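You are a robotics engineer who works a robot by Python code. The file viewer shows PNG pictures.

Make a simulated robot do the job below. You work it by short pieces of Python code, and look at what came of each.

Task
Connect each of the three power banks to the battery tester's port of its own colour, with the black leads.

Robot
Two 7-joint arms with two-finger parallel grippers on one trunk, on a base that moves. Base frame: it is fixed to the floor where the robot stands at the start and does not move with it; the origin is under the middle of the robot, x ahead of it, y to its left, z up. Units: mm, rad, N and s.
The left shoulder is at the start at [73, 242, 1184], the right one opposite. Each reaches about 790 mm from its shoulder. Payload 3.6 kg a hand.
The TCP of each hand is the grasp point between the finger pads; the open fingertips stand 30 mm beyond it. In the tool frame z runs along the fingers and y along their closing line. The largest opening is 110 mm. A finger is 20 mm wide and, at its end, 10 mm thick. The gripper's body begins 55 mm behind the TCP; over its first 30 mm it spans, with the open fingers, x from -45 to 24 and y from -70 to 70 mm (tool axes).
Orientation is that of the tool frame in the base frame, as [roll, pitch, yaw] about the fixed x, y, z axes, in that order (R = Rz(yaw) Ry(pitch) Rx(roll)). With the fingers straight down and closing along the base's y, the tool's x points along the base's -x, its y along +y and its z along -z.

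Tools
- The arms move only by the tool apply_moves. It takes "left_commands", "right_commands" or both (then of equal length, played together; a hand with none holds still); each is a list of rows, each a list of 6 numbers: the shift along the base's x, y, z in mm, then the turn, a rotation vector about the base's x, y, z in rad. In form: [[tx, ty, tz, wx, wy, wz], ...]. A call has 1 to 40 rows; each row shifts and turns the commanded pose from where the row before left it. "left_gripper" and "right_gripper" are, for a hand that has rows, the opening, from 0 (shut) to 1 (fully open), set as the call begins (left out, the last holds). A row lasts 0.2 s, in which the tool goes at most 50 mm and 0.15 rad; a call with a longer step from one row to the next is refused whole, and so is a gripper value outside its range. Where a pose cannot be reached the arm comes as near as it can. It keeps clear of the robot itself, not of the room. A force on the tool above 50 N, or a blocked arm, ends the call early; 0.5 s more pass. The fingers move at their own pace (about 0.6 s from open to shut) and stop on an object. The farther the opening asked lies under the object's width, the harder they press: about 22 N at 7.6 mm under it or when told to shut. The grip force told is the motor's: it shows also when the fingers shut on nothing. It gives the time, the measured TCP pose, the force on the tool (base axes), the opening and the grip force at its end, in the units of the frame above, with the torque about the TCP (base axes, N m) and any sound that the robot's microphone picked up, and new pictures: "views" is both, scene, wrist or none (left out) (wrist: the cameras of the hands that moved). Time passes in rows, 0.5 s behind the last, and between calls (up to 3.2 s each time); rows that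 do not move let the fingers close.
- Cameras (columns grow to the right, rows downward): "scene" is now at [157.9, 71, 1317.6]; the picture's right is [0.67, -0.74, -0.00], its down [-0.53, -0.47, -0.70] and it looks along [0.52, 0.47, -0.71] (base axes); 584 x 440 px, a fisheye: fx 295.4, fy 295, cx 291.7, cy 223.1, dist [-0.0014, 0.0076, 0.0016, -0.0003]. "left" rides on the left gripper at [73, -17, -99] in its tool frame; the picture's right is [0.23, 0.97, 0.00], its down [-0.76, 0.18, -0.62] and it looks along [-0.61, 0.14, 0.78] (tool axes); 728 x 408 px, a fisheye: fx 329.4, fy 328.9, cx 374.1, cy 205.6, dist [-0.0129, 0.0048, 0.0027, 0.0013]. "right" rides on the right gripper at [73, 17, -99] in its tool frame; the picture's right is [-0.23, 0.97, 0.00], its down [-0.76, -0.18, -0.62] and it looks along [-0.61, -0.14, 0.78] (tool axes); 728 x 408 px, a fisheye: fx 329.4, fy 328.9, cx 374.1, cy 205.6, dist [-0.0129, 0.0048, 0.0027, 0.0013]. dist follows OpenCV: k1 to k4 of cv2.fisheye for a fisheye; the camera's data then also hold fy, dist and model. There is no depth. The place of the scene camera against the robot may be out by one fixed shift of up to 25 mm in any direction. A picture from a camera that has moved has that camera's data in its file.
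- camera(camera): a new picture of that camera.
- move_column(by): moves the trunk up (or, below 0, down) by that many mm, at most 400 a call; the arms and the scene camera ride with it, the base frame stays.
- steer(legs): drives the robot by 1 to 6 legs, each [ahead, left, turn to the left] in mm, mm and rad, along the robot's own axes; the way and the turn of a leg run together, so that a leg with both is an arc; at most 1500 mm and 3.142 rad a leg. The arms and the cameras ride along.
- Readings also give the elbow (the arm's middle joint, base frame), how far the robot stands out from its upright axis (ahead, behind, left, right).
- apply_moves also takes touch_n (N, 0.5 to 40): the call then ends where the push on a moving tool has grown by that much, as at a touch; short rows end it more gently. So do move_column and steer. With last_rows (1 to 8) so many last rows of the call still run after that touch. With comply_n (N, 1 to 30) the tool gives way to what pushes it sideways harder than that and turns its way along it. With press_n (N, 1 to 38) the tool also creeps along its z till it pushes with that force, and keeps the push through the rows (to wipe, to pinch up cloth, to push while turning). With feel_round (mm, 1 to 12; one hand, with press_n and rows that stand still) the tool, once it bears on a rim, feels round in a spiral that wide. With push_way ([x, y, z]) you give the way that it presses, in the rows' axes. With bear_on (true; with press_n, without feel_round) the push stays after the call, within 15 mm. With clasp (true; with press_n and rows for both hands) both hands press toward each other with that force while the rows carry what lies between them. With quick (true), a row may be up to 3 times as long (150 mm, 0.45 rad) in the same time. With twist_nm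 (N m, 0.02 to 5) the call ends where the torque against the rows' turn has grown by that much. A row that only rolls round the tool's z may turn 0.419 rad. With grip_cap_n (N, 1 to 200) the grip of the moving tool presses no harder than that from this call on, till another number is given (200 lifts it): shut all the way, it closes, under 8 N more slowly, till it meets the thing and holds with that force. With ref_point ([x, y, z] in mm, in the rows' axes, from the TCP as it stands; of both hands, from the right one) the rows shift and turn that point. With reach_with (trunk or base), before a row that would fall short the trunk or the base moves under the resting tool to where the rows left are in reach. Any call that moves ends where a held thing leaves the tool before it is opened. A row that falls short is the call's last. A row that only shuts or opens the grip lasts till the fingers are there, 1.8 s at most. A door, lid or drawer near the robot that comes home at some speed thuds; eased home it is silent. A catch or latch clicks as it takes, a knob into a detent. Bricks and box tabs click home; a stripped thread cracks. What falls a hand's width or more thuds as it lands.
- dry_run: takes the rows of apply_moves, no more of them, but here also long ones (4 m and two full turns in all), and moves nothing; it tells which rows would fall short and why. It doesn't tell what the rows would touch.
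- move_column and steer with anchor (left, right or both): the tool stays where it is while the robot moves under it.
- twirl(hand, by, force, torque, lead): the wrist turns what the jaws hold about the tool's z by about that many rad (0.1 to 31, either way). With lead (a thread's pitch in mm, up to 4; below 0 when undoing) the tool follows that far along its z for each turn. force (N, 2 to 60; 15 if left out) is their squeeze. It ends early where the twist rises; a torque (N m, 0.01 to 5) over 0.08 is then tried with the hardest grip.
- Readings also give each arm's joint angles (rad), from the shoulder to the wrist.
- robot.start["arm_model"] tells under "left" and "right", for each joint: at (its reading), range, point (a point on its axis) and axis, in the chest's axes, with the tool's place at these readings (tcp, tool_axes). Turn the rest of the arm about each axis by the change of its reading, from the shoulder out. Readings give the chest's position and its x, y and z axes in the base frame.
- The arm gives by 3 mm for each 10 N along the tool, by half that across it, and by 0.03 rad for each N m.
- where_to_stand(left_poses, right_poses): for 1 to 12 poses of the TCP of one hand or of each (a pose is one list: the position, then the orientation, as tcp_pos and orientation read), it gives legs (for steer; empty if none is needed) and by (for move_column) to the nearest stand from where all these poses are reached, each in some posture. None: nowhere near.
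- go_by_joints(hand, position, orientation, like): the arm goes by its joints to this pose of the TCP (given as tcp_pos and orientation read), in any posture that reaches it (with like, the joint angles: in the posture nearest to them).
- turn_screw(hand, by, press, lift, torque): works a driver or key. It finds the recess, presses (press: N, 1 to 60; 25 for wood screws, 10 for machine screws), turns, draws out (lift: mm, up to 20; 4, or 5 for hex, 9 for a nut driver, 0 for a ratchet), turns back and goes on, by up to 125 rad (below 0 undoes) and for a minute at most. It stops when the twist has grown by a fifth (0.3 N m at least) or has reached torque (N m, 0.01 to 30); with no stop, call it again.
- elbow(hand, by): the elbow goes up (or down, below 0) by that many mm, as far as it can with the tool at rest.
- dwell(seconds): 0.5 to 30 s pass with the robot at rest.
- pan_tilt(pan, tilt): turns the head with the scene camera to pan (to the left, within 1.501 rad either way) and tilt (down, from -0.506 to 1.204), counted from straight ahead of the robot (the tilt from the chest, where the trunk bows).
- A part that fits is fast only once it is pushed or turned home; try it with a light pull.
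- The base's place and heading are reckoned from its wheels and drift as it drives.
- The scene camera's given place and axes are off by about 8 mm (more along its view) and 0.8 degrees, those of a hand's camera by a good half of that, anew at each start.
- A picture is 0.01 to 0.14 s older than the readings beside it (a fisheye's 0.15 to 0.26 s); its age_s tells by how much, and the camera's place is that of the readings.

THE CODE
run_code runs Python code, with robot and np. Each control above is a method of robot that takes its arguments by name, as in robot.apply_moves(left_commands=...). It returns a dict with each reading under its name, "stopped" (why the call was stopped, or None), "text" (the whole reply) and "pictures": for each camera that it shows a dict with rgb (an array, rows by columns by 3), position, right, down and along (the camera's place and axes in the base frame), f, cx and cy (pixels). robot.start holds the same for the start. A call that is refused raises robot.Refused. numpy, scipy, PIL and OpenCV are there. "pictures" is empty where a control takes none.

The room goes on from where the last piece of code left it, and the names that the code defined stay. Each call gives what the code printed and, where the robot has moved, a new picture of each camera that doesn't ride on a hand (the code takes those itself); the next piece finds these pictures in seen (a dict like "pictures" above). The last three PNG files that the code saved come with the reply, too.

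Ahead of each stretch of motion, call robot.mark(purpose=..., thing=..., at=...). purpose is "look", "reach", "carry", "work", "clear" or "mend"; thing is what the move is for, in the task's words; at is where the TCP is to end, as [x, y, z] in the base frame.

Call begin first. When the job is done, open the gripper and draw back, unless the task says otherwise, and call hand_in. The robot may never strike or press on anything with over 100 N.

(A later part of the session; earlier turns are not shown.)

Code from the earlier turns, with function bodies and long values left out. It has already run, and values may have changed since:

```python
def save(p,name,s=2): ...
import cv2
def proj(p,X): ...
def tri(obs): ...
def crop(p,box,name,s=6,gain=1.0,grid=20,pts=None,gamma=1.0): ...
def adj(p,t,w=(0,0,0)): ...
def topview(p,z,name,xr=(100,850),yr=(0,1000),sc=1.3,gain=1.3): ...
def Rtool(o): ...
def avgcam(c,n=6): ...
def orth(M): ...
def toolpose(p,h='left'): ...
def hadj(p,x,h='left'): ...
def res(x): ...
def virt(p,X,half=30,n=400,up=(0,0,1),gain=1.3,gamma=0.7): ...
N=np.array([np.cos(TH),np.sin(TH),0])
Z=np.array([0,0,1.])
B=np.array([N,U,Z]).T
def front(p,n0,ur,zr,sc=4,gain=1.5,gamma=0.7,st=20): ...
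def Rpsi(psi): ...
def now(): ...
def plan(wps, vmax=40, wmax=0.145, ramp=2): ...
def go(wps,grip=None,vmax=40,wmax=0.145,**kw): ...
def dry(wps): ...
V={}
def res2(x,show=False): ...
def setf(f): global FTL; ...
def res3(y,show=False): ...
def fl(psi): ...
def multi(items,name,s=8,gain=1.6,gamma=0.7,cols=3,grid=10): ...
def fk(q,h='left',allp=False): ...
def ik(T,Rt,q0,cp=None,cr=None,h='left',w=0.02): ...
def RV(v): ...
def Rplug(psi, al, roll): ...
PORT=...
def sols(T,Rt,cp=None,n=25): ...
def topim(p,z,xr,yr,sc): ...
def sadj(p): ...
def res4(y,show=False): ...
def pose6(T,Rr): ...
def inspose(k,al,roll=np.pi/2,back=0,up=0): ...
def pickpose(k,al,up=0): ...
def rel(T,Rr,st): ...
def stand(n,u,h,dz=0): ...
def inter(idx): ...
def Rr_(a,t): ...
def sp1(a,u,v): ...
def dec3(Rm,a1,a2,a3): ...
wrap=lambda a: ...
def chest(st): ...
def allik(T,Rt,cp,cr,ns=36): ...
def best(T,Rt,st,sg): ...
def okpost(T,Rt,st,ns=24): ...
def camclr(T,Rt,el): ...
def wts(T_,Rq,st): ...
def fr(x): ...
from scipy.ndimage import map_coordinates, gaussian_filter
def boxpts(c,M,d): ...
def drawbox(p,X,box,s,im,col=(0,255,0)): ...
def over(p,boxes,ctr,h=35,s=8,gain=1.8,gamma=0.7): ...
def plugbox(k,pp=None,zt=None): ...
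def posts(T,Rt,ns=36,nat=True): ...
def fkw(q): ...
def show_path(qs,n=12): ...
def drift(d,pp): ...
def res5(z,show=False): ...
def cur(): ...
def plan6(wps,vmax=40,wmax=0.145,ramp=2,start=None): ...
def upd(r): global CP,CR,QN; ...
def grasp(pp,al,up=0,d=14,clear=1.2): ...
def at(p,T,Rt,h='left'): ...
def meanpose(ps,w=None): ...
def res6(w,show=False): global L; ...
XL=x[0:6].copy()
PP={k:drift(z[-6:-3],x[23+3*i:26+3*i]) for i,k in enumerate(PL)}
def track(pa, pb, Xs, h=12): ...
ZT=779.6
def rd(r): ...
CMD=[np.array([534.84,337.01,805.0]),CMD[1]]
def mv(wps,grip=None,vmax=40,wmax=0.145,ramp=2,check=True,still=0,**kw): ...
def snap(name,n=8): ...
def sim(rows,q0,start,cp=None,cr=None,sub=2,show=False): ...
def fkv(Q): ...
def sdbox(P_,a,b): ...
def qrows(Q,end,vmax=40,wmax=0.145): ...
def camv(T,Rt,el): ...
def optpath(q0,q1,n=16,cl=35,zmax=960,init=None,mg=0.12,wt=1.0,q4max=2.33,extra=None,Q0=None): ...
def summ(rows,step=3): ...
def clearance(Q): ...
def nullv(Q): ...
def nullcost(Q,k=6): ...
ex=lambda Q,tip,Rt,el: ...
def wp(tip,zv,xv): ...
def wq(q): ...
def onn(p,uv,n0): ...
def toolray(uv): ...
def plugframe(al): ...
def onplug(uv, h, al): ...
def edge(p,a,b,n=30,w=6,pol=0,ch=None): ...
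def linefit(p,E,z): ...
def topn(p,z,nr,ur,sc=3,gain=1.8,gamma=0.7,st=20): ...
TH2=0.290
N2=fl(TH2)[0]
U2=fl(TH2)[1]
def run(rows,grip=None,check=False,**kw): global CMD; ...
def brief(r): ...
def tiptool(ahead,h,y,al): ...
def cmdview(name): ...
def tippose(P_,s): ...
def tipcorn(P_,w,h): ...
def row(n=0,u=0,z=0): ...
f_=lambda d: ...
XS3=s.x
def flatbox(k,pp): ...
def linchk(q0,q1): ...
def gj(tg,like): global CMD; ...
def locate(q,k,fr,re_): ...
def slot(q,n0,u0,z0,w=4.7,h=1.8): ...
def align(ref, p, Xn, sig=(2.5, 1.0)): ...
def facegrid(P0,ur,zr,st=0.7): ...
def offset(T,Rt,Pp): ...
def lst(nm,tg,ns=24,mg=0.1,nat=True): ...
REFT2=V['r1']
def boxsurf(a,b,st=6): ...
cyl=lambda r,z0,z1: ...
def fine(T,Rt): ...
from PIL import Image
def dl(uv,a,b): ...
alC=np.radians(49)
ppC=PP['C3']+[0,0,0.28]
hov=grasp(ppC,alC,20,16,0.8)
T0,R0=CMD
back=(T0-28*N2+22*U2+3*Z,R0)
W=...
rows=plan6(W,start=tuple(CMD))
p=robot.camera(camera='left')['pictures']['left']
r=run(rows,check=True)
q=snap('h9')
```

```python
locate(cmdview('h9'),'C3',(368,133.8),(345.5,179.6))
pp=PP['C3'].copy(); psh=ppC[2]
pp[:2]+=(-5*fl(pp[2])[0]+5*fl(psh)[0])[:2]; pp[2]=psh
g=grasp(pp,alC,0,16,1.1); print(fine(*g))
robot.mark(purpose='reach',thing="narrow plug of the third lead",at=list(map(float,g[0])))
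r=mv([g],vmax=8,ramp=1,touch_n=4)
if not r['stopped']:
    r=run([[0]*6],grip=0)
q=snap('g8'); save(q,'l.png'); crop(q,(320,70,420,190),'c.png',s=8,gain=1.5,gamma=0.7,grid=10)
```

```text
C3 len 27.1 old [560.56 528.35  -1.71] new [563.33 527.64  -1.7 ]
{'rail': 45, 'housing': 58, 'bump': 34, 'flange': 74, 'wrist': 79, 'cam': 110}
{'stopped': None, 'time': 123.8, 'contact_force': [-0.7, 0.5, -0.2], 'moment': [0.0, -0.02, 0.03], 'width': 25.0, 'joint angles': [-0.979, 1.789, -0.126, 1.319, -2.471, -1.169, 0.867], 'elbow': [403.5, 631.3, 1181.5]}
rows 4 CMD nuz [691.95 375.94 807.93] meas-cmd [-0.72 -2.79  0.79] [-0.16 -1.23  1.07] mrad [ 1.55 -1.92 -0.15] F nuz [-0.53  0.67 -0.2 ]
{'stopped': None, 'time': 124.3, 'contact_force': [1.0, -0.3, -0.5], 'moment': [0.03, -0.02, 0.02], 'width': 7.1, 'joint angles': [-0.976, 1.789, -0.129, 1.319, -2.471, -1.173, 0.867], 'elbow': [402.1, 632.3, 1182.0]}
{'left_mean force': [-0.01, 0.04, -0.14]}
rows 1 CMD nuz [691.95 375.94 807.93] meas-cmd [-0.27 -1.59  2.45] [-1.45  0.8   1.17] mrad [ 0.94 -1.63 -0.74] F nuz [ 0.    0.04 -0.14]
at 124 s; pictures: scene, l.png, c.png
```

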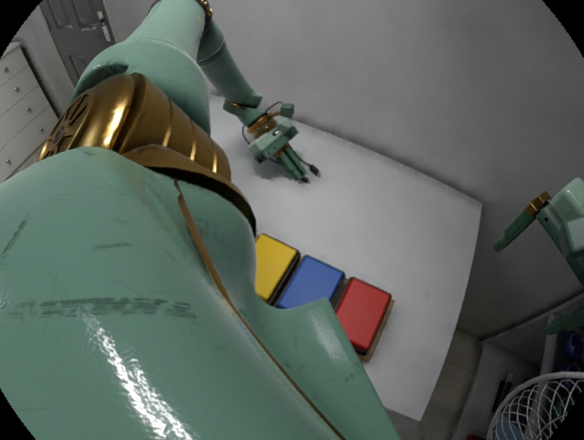

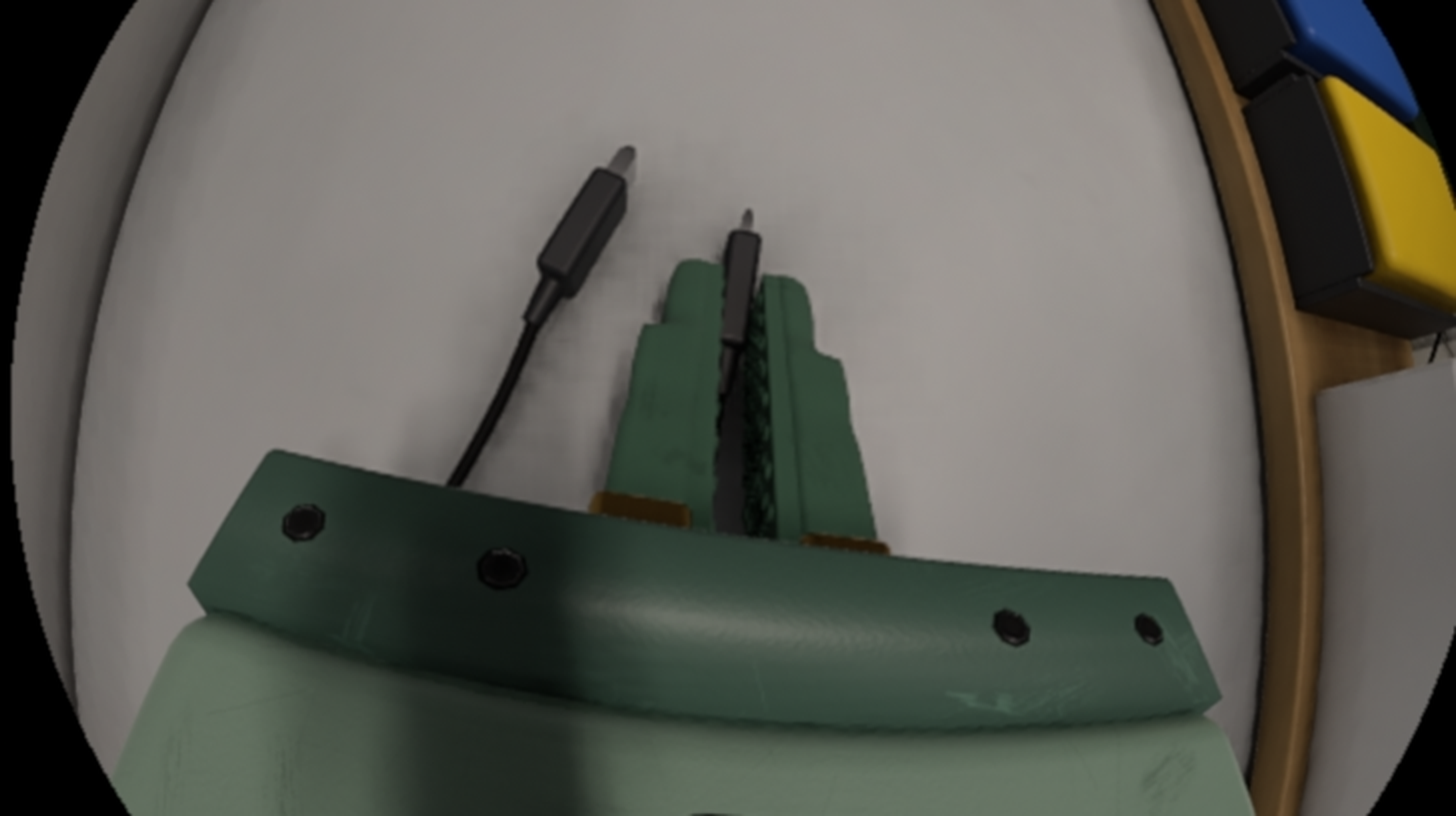

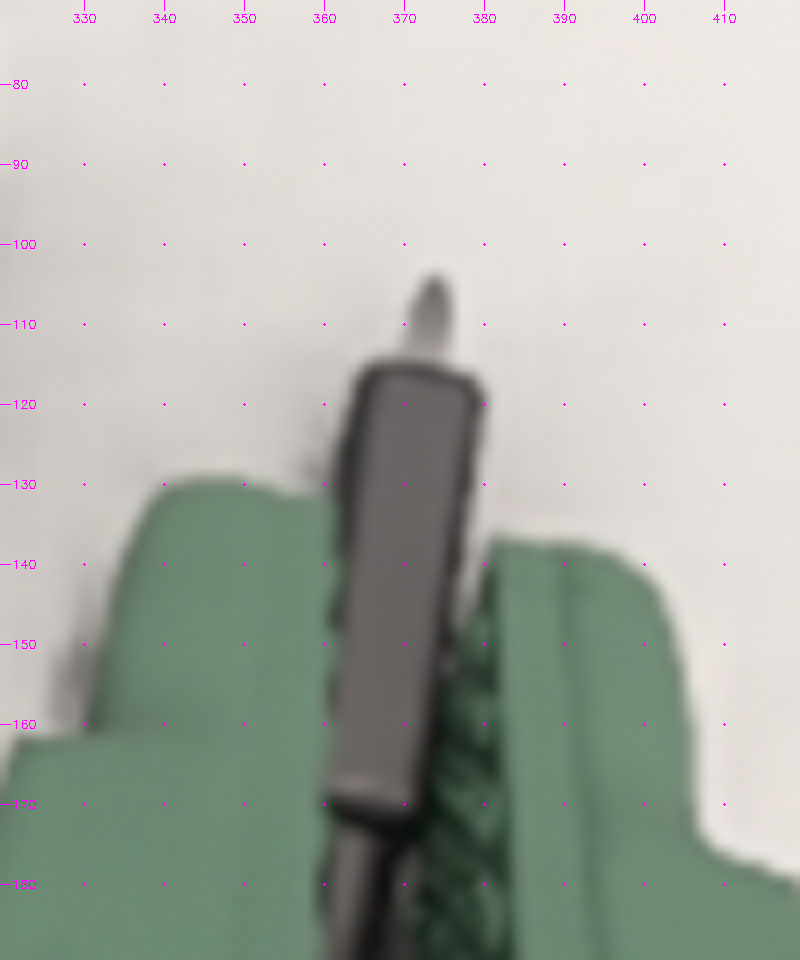

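```python
al=alC
def prof(name,h,al,y=0.0,rng=(-28,32)):
    p=V[name]; T,Rt=toolpose(p); q=hadj(p,XL); s=np.arange(*rng,0.05); g=np.asarray(p['rgb']).astype(float).mean(2); o=[]
    for yy in (-0.6,0,0.6):
        X=np.array([T+Rt@tiptool(a,h,y+yy,al) for a in s]); uv=proj(q,X); o.append(map_coordinates(g,[uv[:,1],uv[:,0]],order=3))
    return s,np.mean(o,0)
def rect(name,h,al,sc=14):
    p=V[name]; T,Rt=toolpose(p); q=hadj(p,XL); f,u=plugframe(al)
    aa,yy=np.meshgrid(np.arange(-30,32,1/sc),np.arange(-7,7,1/sc)); X=np.c_[np.zeros(aa.size),yy.ravel(),np.full(aa.size,30)]+aa.ravel()[:,None]*f+h*u
    uv=proj(q,T+X@Rt.T).reshape(*aa.shape,2).astype('float32'); a=(255*np.clip(np.asarray(p['rgb'])*1.6/255,0,1)**0.6).astype('float32')
    im=np.clip(cv2.remap(a,uv[...,0],uv[...,1],cv2.INTER_CUBIC),0,255).astype('uint8')
    for v in range(-25,31,5): cv2.putText(im,str(v),(int((v+30)*sc)-6,12),0,0.4,(255,0,255),1); cv2.circle(im,(int((v+30)*sc),7*sc),1,(255,0,255),-1)
    return im
Image.fromarray(np.vstack([rect(k,2.85,al) for k in ('g4','g5','g8')])).save('f.png')
for k in ('g4','g5','g8'):
    s,v=prof(k,2.85,al); d=gaussian_filter(np.gradient(v),4)
    def pk(a,b,sg): m=(s>a)&(s<b); return round(s[m][np.argmax(sg*d[m])],2)
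    e=[pk(-26,-18,1),pk(-13,-7,1),pk(14,20,1),pk(21,28,1)]; print(k,e,np.round([e[2]-e[1],e[3]-e[0],e[3]-e[2]],2))
print(onplug((373.9,103.8),0.4,al),onplug((373.9,103.8),-0.4,al))
```

```text
g4 [np.float64(-24.05), np.float64(-9.8), np.float64(16.35), np.float64(22.2)] [26.15 46.25  5.85]
g5 [np.float64(-20.5), np.float64(-8.4), np.float64(18.4), np.float64(24.35)] [26.8  44.85  5.95]
g8 [np.float64(-20.5), np.float64(-8.45), np.float64(17.9), np.float64(23.5)] [26.35 44.    5.6 ]
[25.05 -0.24] [25.49 -0.16]
at 124 s; pictures: f.png
```

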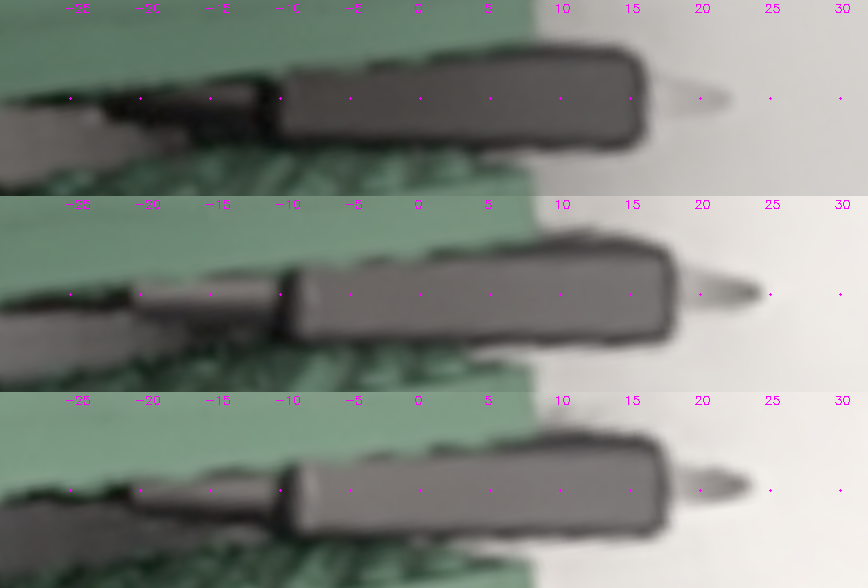

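```python
t=onplug((373.9,103.8),-0.65,alC); TIP=tiptool(t[0],-3.8,t[1],alC); al=np.radians(49.7); RI=Rplug(TH2,al,np.pi/2); Pp=B@np.array(PORT['Tred'])
print(t,fine(*tippose(Pp,7.3)))
T0,R0=CMD; a=tippose(Pp,-22)
W=[(T0+35*Z-12*N,R0),wp((600,395,885),(0,-.77,-.63),(0,-.63,.77)),wp((445,490,915),(.2,-.87,-.44),(.42,-.32,.85)),wp((342,510,890),(.52,-.84,-.17),(.8,.4,.4)),(a[0]+12*Z+2*U2,RI),tippose(Pp,-16)]
rows=plan6(W,vmax=34,start=tuple(CMD)); print(len(rows)); summ(rows+[row(12),row(16)],3)
```

```text
[25.62 -0.14] {'rail': 11, 'housing': 26, 'bump': 55, 'flange': 58, 'wrist': 72, 'cam': 8}
24
1 [-0.85  1.8  -0.25  1.35 -2.47 -1.17  0.87] tip [687. 352. 799.] el [ 563.  498. 1192.] z [-0.1  -0.75 -0.66] x [-0.09 -0.65  0.75] env 4 0 cam 114
4 [-0.34  2.02 -0.96  1.68 -2.16 -1.21  0.62] tip [638. 373. 865.] el [ 554.  487. 1275.] z [-0.05 -0.76 -0.65] x [-0.05 -0.65  0.76] env 70 0 cam 112
7 [-0.18  2.08 -1.41  1.86 -1.93 -1.42  0.46] tip [561. 420. 896.] el [ 532.  498. 1300.] z [ 0.05 -0.8  -0.6 ] x [ 0.08 -0.6   0.8 ] env 63 0 cam 102
10 [-0.1   1.95 -1.81  1.81 -1.74 -1.82  0.56] tip [482. 473. 911.] el [ 517.  527. 1269.] z [ 0.15 -0.85 -0.5 ] x [ 0.3  -0.44  0.85] env 33 0 cam 82
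13 [-0.03  1.68 -2.18  1.69 -1.4  -2.32  0.91] tip [408. 499. 914.] el [ 501.  554. 1196.] z [ 0.26 -0.89 -0.37] x [ 0.58 -0.16  0.8 ] env 36 0 cam 57
16 [-0.55  1.43 -1.8   1.57 -0.89 -2.86  1.57] tip [362. 508. 904.] el [ 466.  571. 1130.] z [ 0.39 -0.89 -0.24] x [0.77 0.17 0.62] env 28 0 cam 56
19 [-1.02  1.22 -1.19  1.47 -0.91 -2.86  2.  ] tip [340. 509. 885.] el [ 401.  594. 1119.] z [ 0.56 -0.82 -0.15] x [0.8  0.49 0.35] env 19 1 cam 85
22 [-1.05  0.97 -0.94  1.37 -0.92 -2.83  2.41] tip [335. 501. 855.] el [ 331.  598. 1095.] z [ 0.74 -0.67 -0.02] x [0.67 0.74 0.05] env 7 1 cam 105
25 [-0.95  0.94 -0.96  1.31 -0.92 -2.75  2.45] tip [352. 498. 828.] el [ 327.  591. 1075.] z [ 0.77 -0.64 -0.  ] x [0.64 0.77 0.  ] env -10 1 cam 109
26 [-0.94  0.98 -0.97  1.34 -0.91 -2.73  2.43] tip [368. 498. 828.] el [ 340.  591. 1077.] z [ 0.77 -0.64 -0.  ] x [0.64 0.77 0.  ] env -26 1 cam 110
max ik err 0.0 min arm clearance 4.0 | every row is in reach
at 124 s; pictures: scene
```

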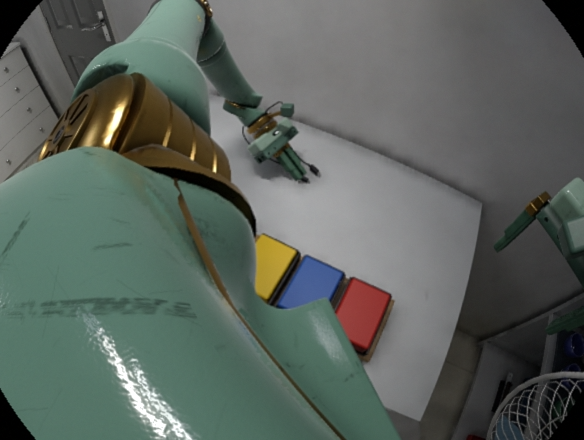

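```python
W=[(T0+35*Z-12*N,R0),wp((600,385,885),(0.03,-.77,-.63),(0.03,-.63,.77)),wp((445,445,915),(.28,-.85,-.42),(.47,-.27,.83)),wp((342,475,888),(.58,-.8,-.15),(.78,.47,.36)),(a[0]+12*Z-1*U2,RI),tippose(Pp,-16)]
rows=plan6(W,vmax=32,start=tuple(CMD)); print(len(rows)); summ(rows+[row(12),row(16)],3)
```

```text
23
1 [-0.86  1.8  -0.24  1.35 -2.47 -1.17  0.87] tip [687. 353. 799.] el [ 563.  498. 1192.] z [-0.1  -0.75 -0.66] x [-0.09 -0.65  0.75] env 4 0 cam 114
4 [-0.34  2.02 -0.95  1.7  -2.15 -1.18  0.62] tip [640. 368. 863.] el [ 554.  486. 1275.] z [-0.04 -0.76 -0.65] x [-0.04 -0.65  0.76] env 68 0 cam 112
7 [-0.16  2.09 -1.41  1.94 -1.9  -1.35  0.43] tip [561. 401. 896.] el [ 531.  497. 1305.] z [ 0.09 -0.8  -0.59] x [ 0.12 -0.58  0.8 ] env 63 0 cam 105
10 [-0.08  1.97 -1.81  1.98 -1.71 -1.72  0.49] tip [477. 434. 912.] el [ 516.  525. 1275.] z [ 0.23 -0.85 -0.48] x [ 0.36 -0.38  0.85] env 34 0 cam 87
13 [-0.03  1.7  -2.15  1.89 -1.44 -2.19  0.81] tip [406. 456. 913.] el [ 502.  553. 1200.] z [ 0.36 -0.87 -0.35] x [ 0.62 -0.05  0.78] env 35 0 cam 63
16 [-0.19  1.4  -2.17  1.74 -0.88 -2.82  1.49] tip [361. 468. 901.] el [ 474.  563. 1115.] z [ 0.48 -0.85 -0.22] x [0.77 0.29 0.57] env 26 0 cam 54
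19 [-0.88  1.2  -1.32  1.57 -0.87 -2.86  2.  ] tip [338. 479. 879.] el [ 399.  590. 1103.] z [ 0.64 -0.76 -0.11] x [0.76 0.59 0.27] env 14 1 cam 85
22 [-0.98  0.92 -0.96  1.32 -0.89 -2.82  2.48] tip [335. 497. 837.] el [ 320.  592. 1078.] z [ 0.77 -0.64 -0.  ] x [0.64 0.77 0.  ] env 7 1 cam 108
25 [-0.92  0.98 -1.    1.34 -0.87 -2.76  2.45] tip [368. 498. 828.] el [ 342.  591. 1075.] z [ 0.77 -0.64 -0.  ] x [0.64 0.77 0.  ] env -26 1 cam 109
max ik err 0.0 min arm clearance 4.0 | every row is in reach
at 124 s; pictures: scene
```

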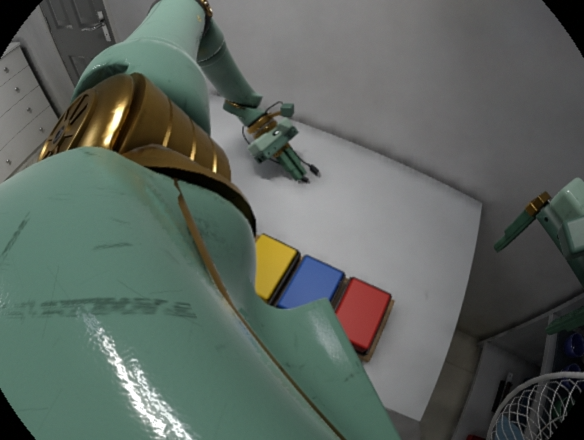

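```python
robot.mark(purpose='carry',thing="narrow plug of the third lead to the tester's red port",at=list(map(float,tippose(Pp,-16)[0])))
r=run(rows,check=True)
print([l for l in r['text'].split('\n') if 'heard' in l or 'sound' in l])
q=snap('t2'); crop(q,(0,0,728,408),'l.png',s=2,gain=1.5,gamma=0.7,grid=0)
crop(q,(320,30,440,170),'c.png',s=7,gain=1.5,gamma=0.7,grid=10,pts=proj(q,np.array(tipcorn(Pp,11,5))))
Image.fromarray(np.vstack([front(q,382.1,(420,540),(795,865),sc=6,st=10),front(hadj(V['r1'],XL),383.05,(420,540),(795,865),sc=6,st=10)])).save('f.png')
```

```text
{'stopped': None, 'time': 129.4, 'contact_force': [-0.4, 0.3, 0.2], 'moment': [-0.01, 0.06, 0.0], 'width': 7.0, 'joint angles': [-0.976, 0.902, -0.941, 1.295, -0.944, -2.761, 2.447], 'elbow': [141.0, 656.2, 1075.3]}
rows 23 CMD nuz [317.33 517.09 828.14] meas-cmd [-1.6  -1.52  2.03] [-1.37  1.28  1.06] mrad [ 0.07 -0.53  1.53] F nuz [-0.3  0.4  0.2]
[]
at 129 s; pictures: scene, l.png, c.png, f.png
```

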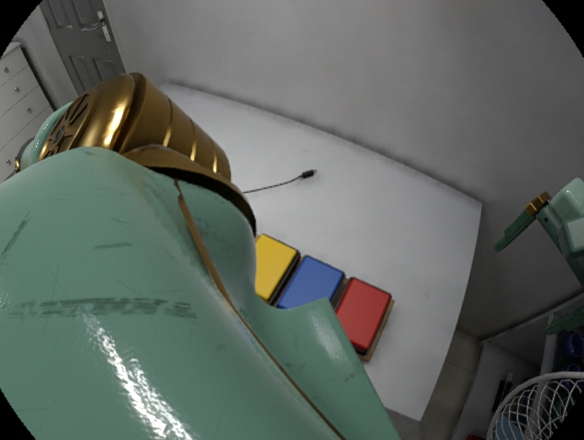

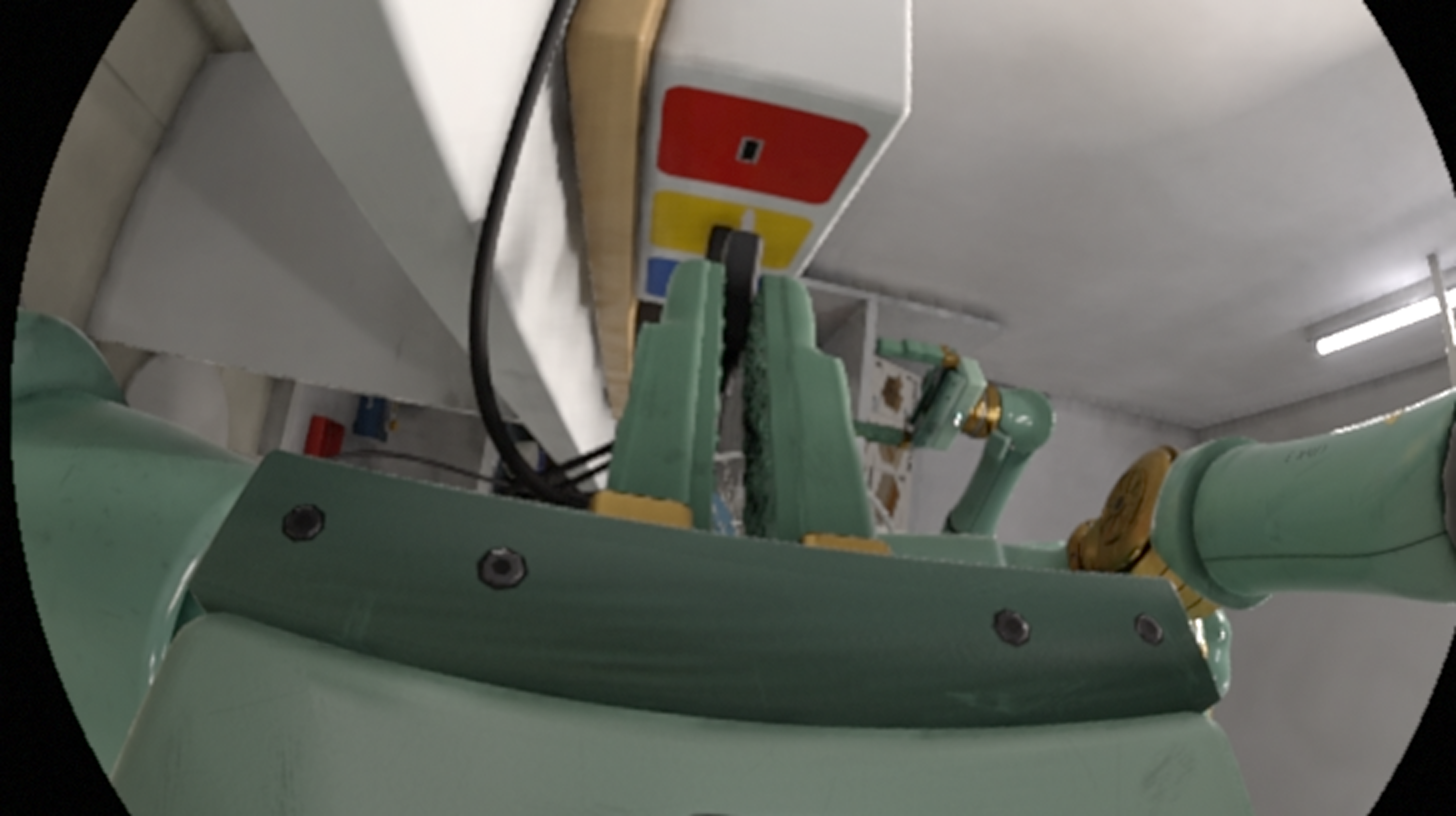

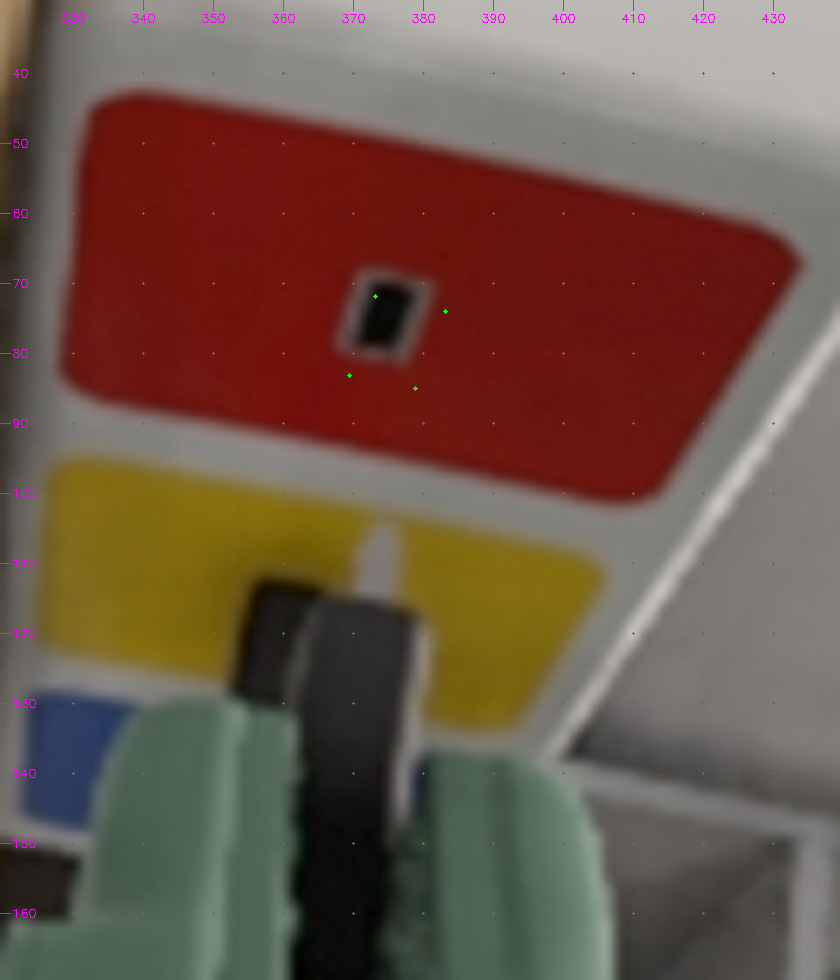

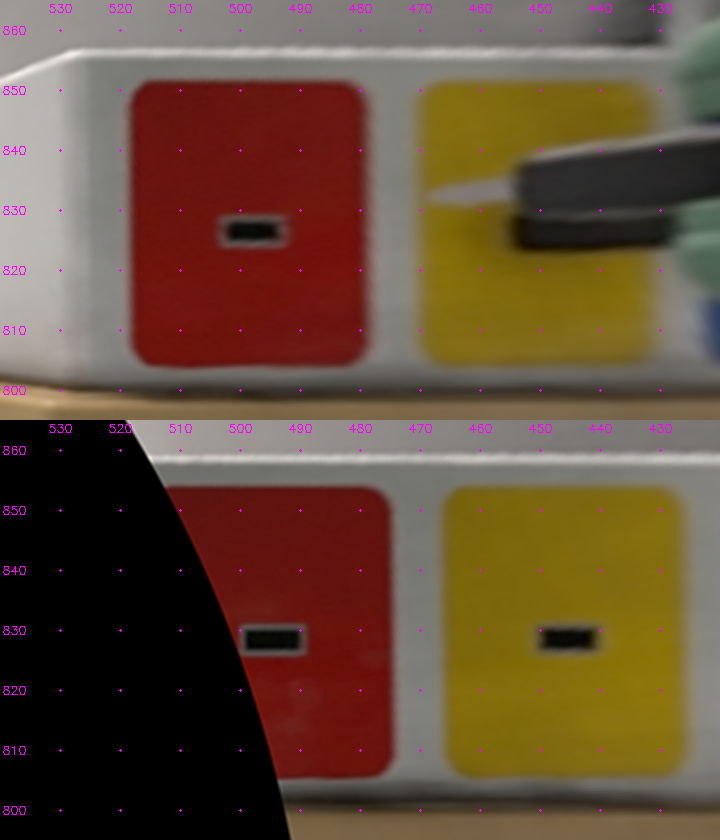

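```python
P0=np.array([383.05,494.7,828.4]); Pp=B@P0
G=facegrid(P0,(425,498),(802,861)); G=G[~((G[:,1]<470)&(G[:,2]>817)&(G[:,2]<848))]; G=G[proj(hadj(REFT2,XL),G@B.T)[:,1]>4]
T,Rt=align(REFT2,V['t2'],G); o=offset(T,Rt,Pp)
qa=hadj(at(V['t2'],T,Rt),XL); print(slot(qa,*P0))
offset(*CMD,B@np.array(PORT['Tred']))
Image.fromarray(np.vstack([front(qa,383.05,(420,540),(795,865),sc=6,st=10),front(hadj(V['r1'],XL),383.05,(420,540),(795,865),sc=6,st=10)])).save('f.png')
```

```text
align d nuz [-1.   -0.82  1.78] rms 0.08 4985
slot - tip (n,u,z) [18.54  0.67 -2.01]
[494.43 828.57]
slot - tip (n,u,z) [16.  0.  0.]
at 129 s; pictures: f.png
```

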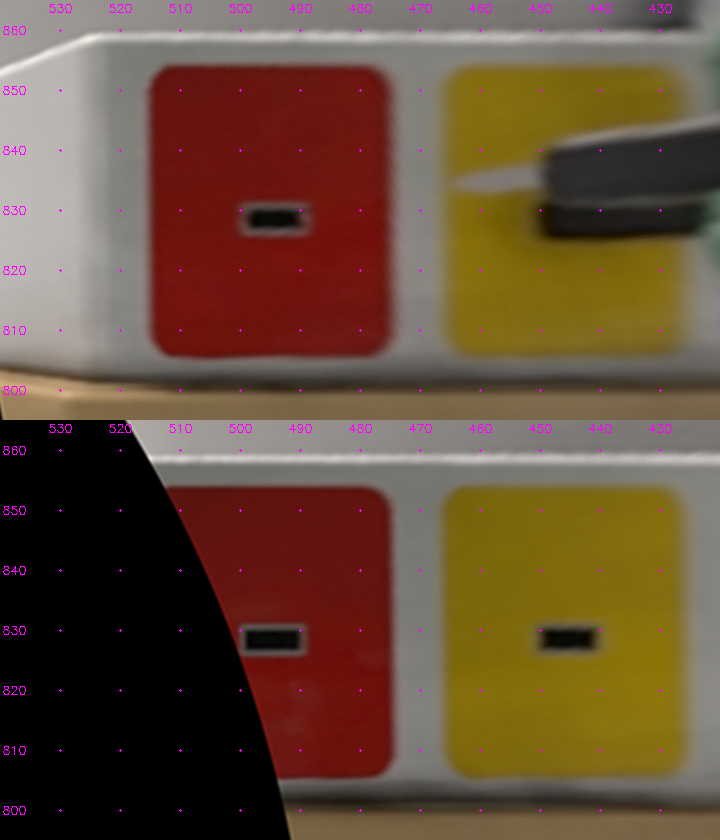

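```python
P0=np.array([383.05,494.5,828.55]); Pp=B@P0; REFT3=at(V['t2'],T,Rt)
r=run([row(6,0,-0.9),row(4.5,0,-0.5),row(2.5)])
q=snap('t3')
G=facegrid(P0,(460,528),(802,861)); G=G[~((G[:,1]<476)&(G[:,2]>817)&(G[:,2]<848))]
T,Rt=align(REFT3,V['t3'],G); o=offset(T,Rt,Pp)
qa=hadj(at(V['t3'],T,Rt),XL)
crop(qa,(330,50,430,150),'c.png',s=9,gain=1.5,gamma=0.7,grid=10,pts=proj(qa,np.array(tipcorn(Pp,11,5)+tipcorn(T+Rt@TIP,8,2.4))))
```

```text
{'stopped': None, 'time': 130.3, 'contact_force': [-0.5, -1.4, 0.0], 'moment': [0.0, 0.02, -0.03], 'width': 7.0, 'joint angles': [-0.96, 0.939, -0.951, 1.319, -0.941, -2.733, 2.426], 'elbow': [151.3, 660.4, 1076.7]}
rows 3 CMD nuz [330.33 517.22 826.74] meas-cmd [-0.4  -2.93  3.5 ] [-0.13 -1.08  1.56] mrad [1.01 0.5  1.64] F nuz [-0.87 -1.21  0.  ]
align d nuz [-0.54 -0.4   0.2 ] rms 0.042 6242
slot - tip (n,u,z) [4.59 0.8  0.78]
at 130 s; pictures: scene, c.png
```

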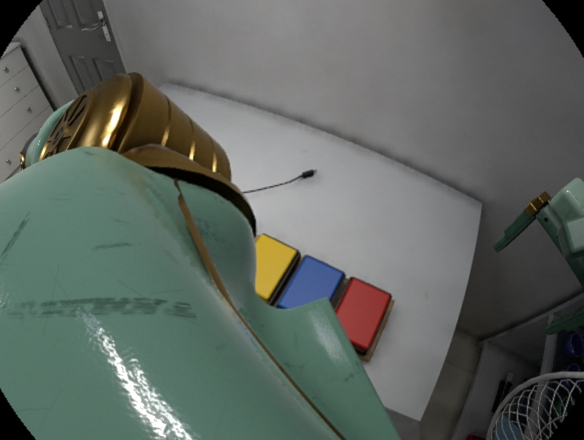

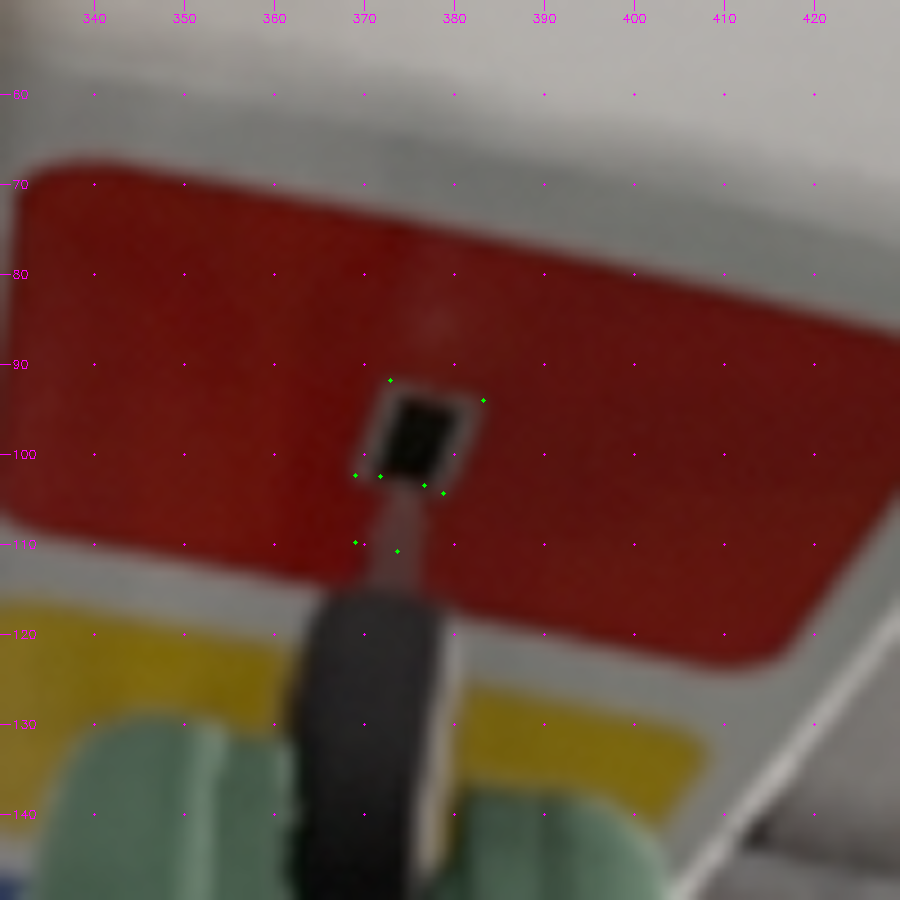

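```python
robot.mark(purpose='work',thing="narrow plug into the tester's red port",at=list(map(float,CMD[0]+12*N2)))
r=run([row(2,0,0.7),row(1.5)]+[row(1)]*9,touch_n=6)
print([l for l in r['text'].split('\n') if 'heard' in l or 'sound' in l])
q=snap('t4')
G=facegrid(P0,(460,528),(802,861)); G=G[~((G[:,1]<502)&(G[:,2]>817)&(G[:,2]<848))]
T,Rt=align(REFT3,V['t4'],G); o=offset(T,Rt,Pp)
qa=hadj(at(V['t4'],T,Rt),XL)
crop(qa,(330,50,430,150),'c.png',s=9,gain=1.8,gamma=0.7,grid=10,pts=proj(qa,np.array(tipcorn(Pp,11,5))))
```

```text
{'stopped': "stopped in row 10 (left hand): the force on the tool changed by as much as was asked; the commanded pose now lies on the row's line, as far along as the tool got", 'time': 132.8, 'contact_force': [-1.8, 0.6, 1.0], 'moment': [-0.03, -0.03, -0.04], 'width': 7.0, 'joint angles': [-0.956, 0.953, -0.948, 1.323, -0.944, -2.719, 2.424], 'elbow': [156.2, 661.3, 1078.3]}
rows 11 CMD nuz [337.63 517.3  827.44] meas-cmd [-1.37 -0.33  1.56] [0.68 0.99 1.06] mrad [ 1.55  2.04 -5.22] F nuz [-1.56  1.07  1.  ]
[]
align d nuz [-0.47 -0.99  0.7 ] rms 0.066 4438
slot - tip (n,u,z) [-2.69  0.6   0.07]
at 133 s; pictures: scene, c.png
```

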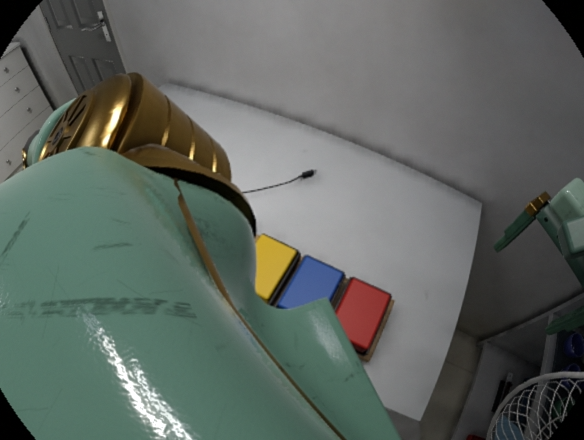

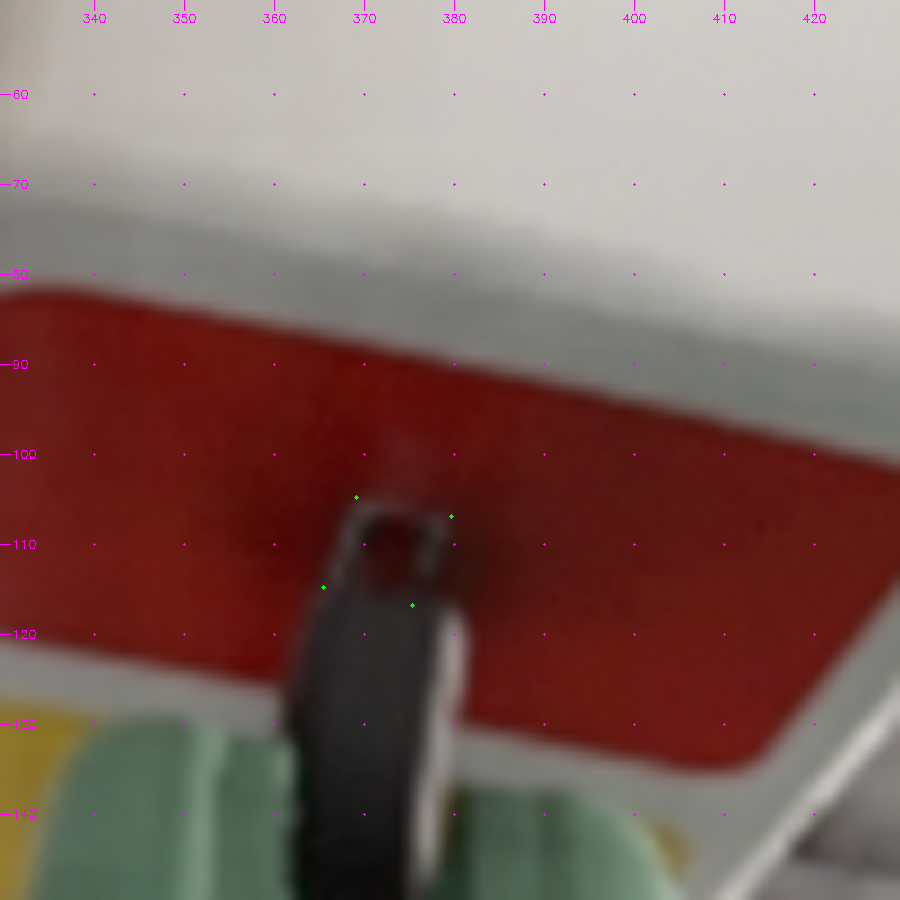

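```python
r=run([row(1.5,-.2),row(1.5,-.2)]+[row(1.5)]*2+[row(1.3,-.3)]*4,touch_n=20)
print([l for l in r['text'].split('\n') if 'heard' in l or 'sound' in l])
q=snap('t5')
G=facegrid(P0,(475,528),(802,861)); G=G[~((G[:,1]<508)&(G[:,2]>817)&(G[:,2]<842))]
T,Rt=align(REFT3,at(V['t5'],*rd(r)),G); o=offset(T,Rt,Pp)
crop(q,(330,50,430,150),'c.png',s=9,gain=1.8,gamma=0.7,grid=10)
```

```text
{'stopped': None, 'time': 134.7, 'contact_force': [-12.3, -1.5, -2.1], 'moment': [0.03, 0.01, -0.19], 'width': 7.0, 'joint angles': [-0.949, 0.97, -0.953, 1.339, -0.946, -2.705, 2.409], 'elbow': [160.2, 663.0, 1078.1]}
{'heard': 'snap'}
rows 8 CMD nuz [348.84 515.81 827.44] meas-cmd [-6.16 -0.2   3.18] [-7.14  0.88  0.36] mrad [ 2.18 -0.78 -3.29] F nuz [-12.24   1.96  -2.1 ]
['heard: snap']
align d nuz [ 0.03 -0.94  1.06] rms 0.081 3700
slot - tip (n,u,z) [-7.39  1.35 -0.14]
at 135 s; pictures: scene, c.png
```

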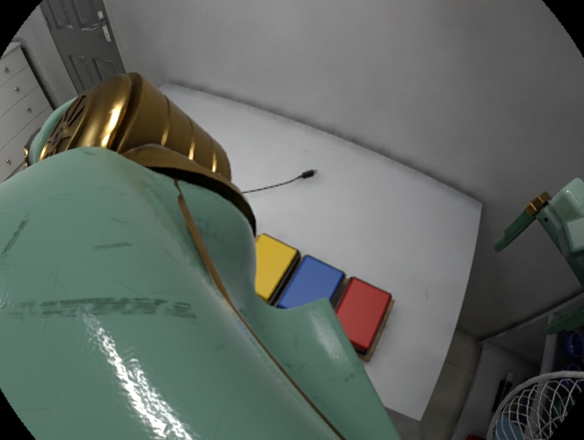

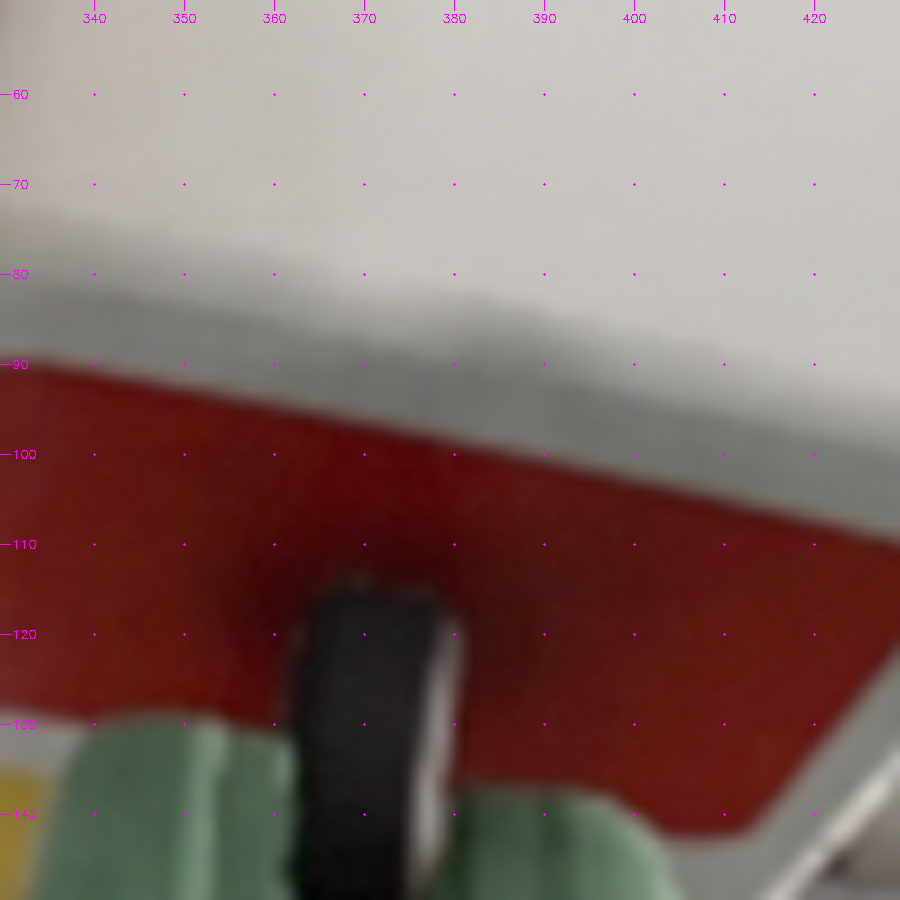

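```python
r=run([row(-4,.8),row(-2.4,.4),row(-1,.2),row(),row()])
print([l for l in r['text'].split('\n') if 'heard' in l or 'sound' in l])
q=snap('t6')
T,Rt=align(REFT3,at(V['t6'],*rd(r)),G); o=offset(T,Rt,Pp)
crop(q,(330,50,430,150),'c.png',s=9,gain=1.8,gamma=0.7,grid=10)
V['S7']=avgcam('scene',10); qs=adj(V['S7'],XS3[:3],XS3[3:])
Image.fromarray(topn(qs,787,(600,780),(300,480),sc=5,gain=1.0,gamma=1)).save('top.png')
crop(qs,(270,150,330,200),'s.png',s=14,gain=1.2,gamma=0.8,grid=10)
```

```text
{'stopped': None, 'time': 135.8, 'contact_force': [2.1, -1.4, -2.3], 'moment': [0.04, 0.1, -0.06], 'width': 7.0, 'joint angles': [-0.955, 0.963, -0.944, 1.337, -0.946, -2.707, 2.41], 'elbow': [158.1, 661.0, 1079.0]}
{'left_mean force': [2.95, -1.24, -2.39]}
rows 5 CMD nuz [341.43 517.13 827.44] meas-cmd [-0.35 -2.81  1.75] [ 0.09 -0.7   0.36] mrad [ 2.86 -0.87  1.95] F nuz [ 2.49 -2.01 -2.39]
[]
align d nuz [ 0.37 -0.93  1.09] rms 0.085 3671
slot - tip (n,u,z) [-7.66  1.36 -0.17]
at 136 s; pictures: scene, c.png, top.png, s.png
```

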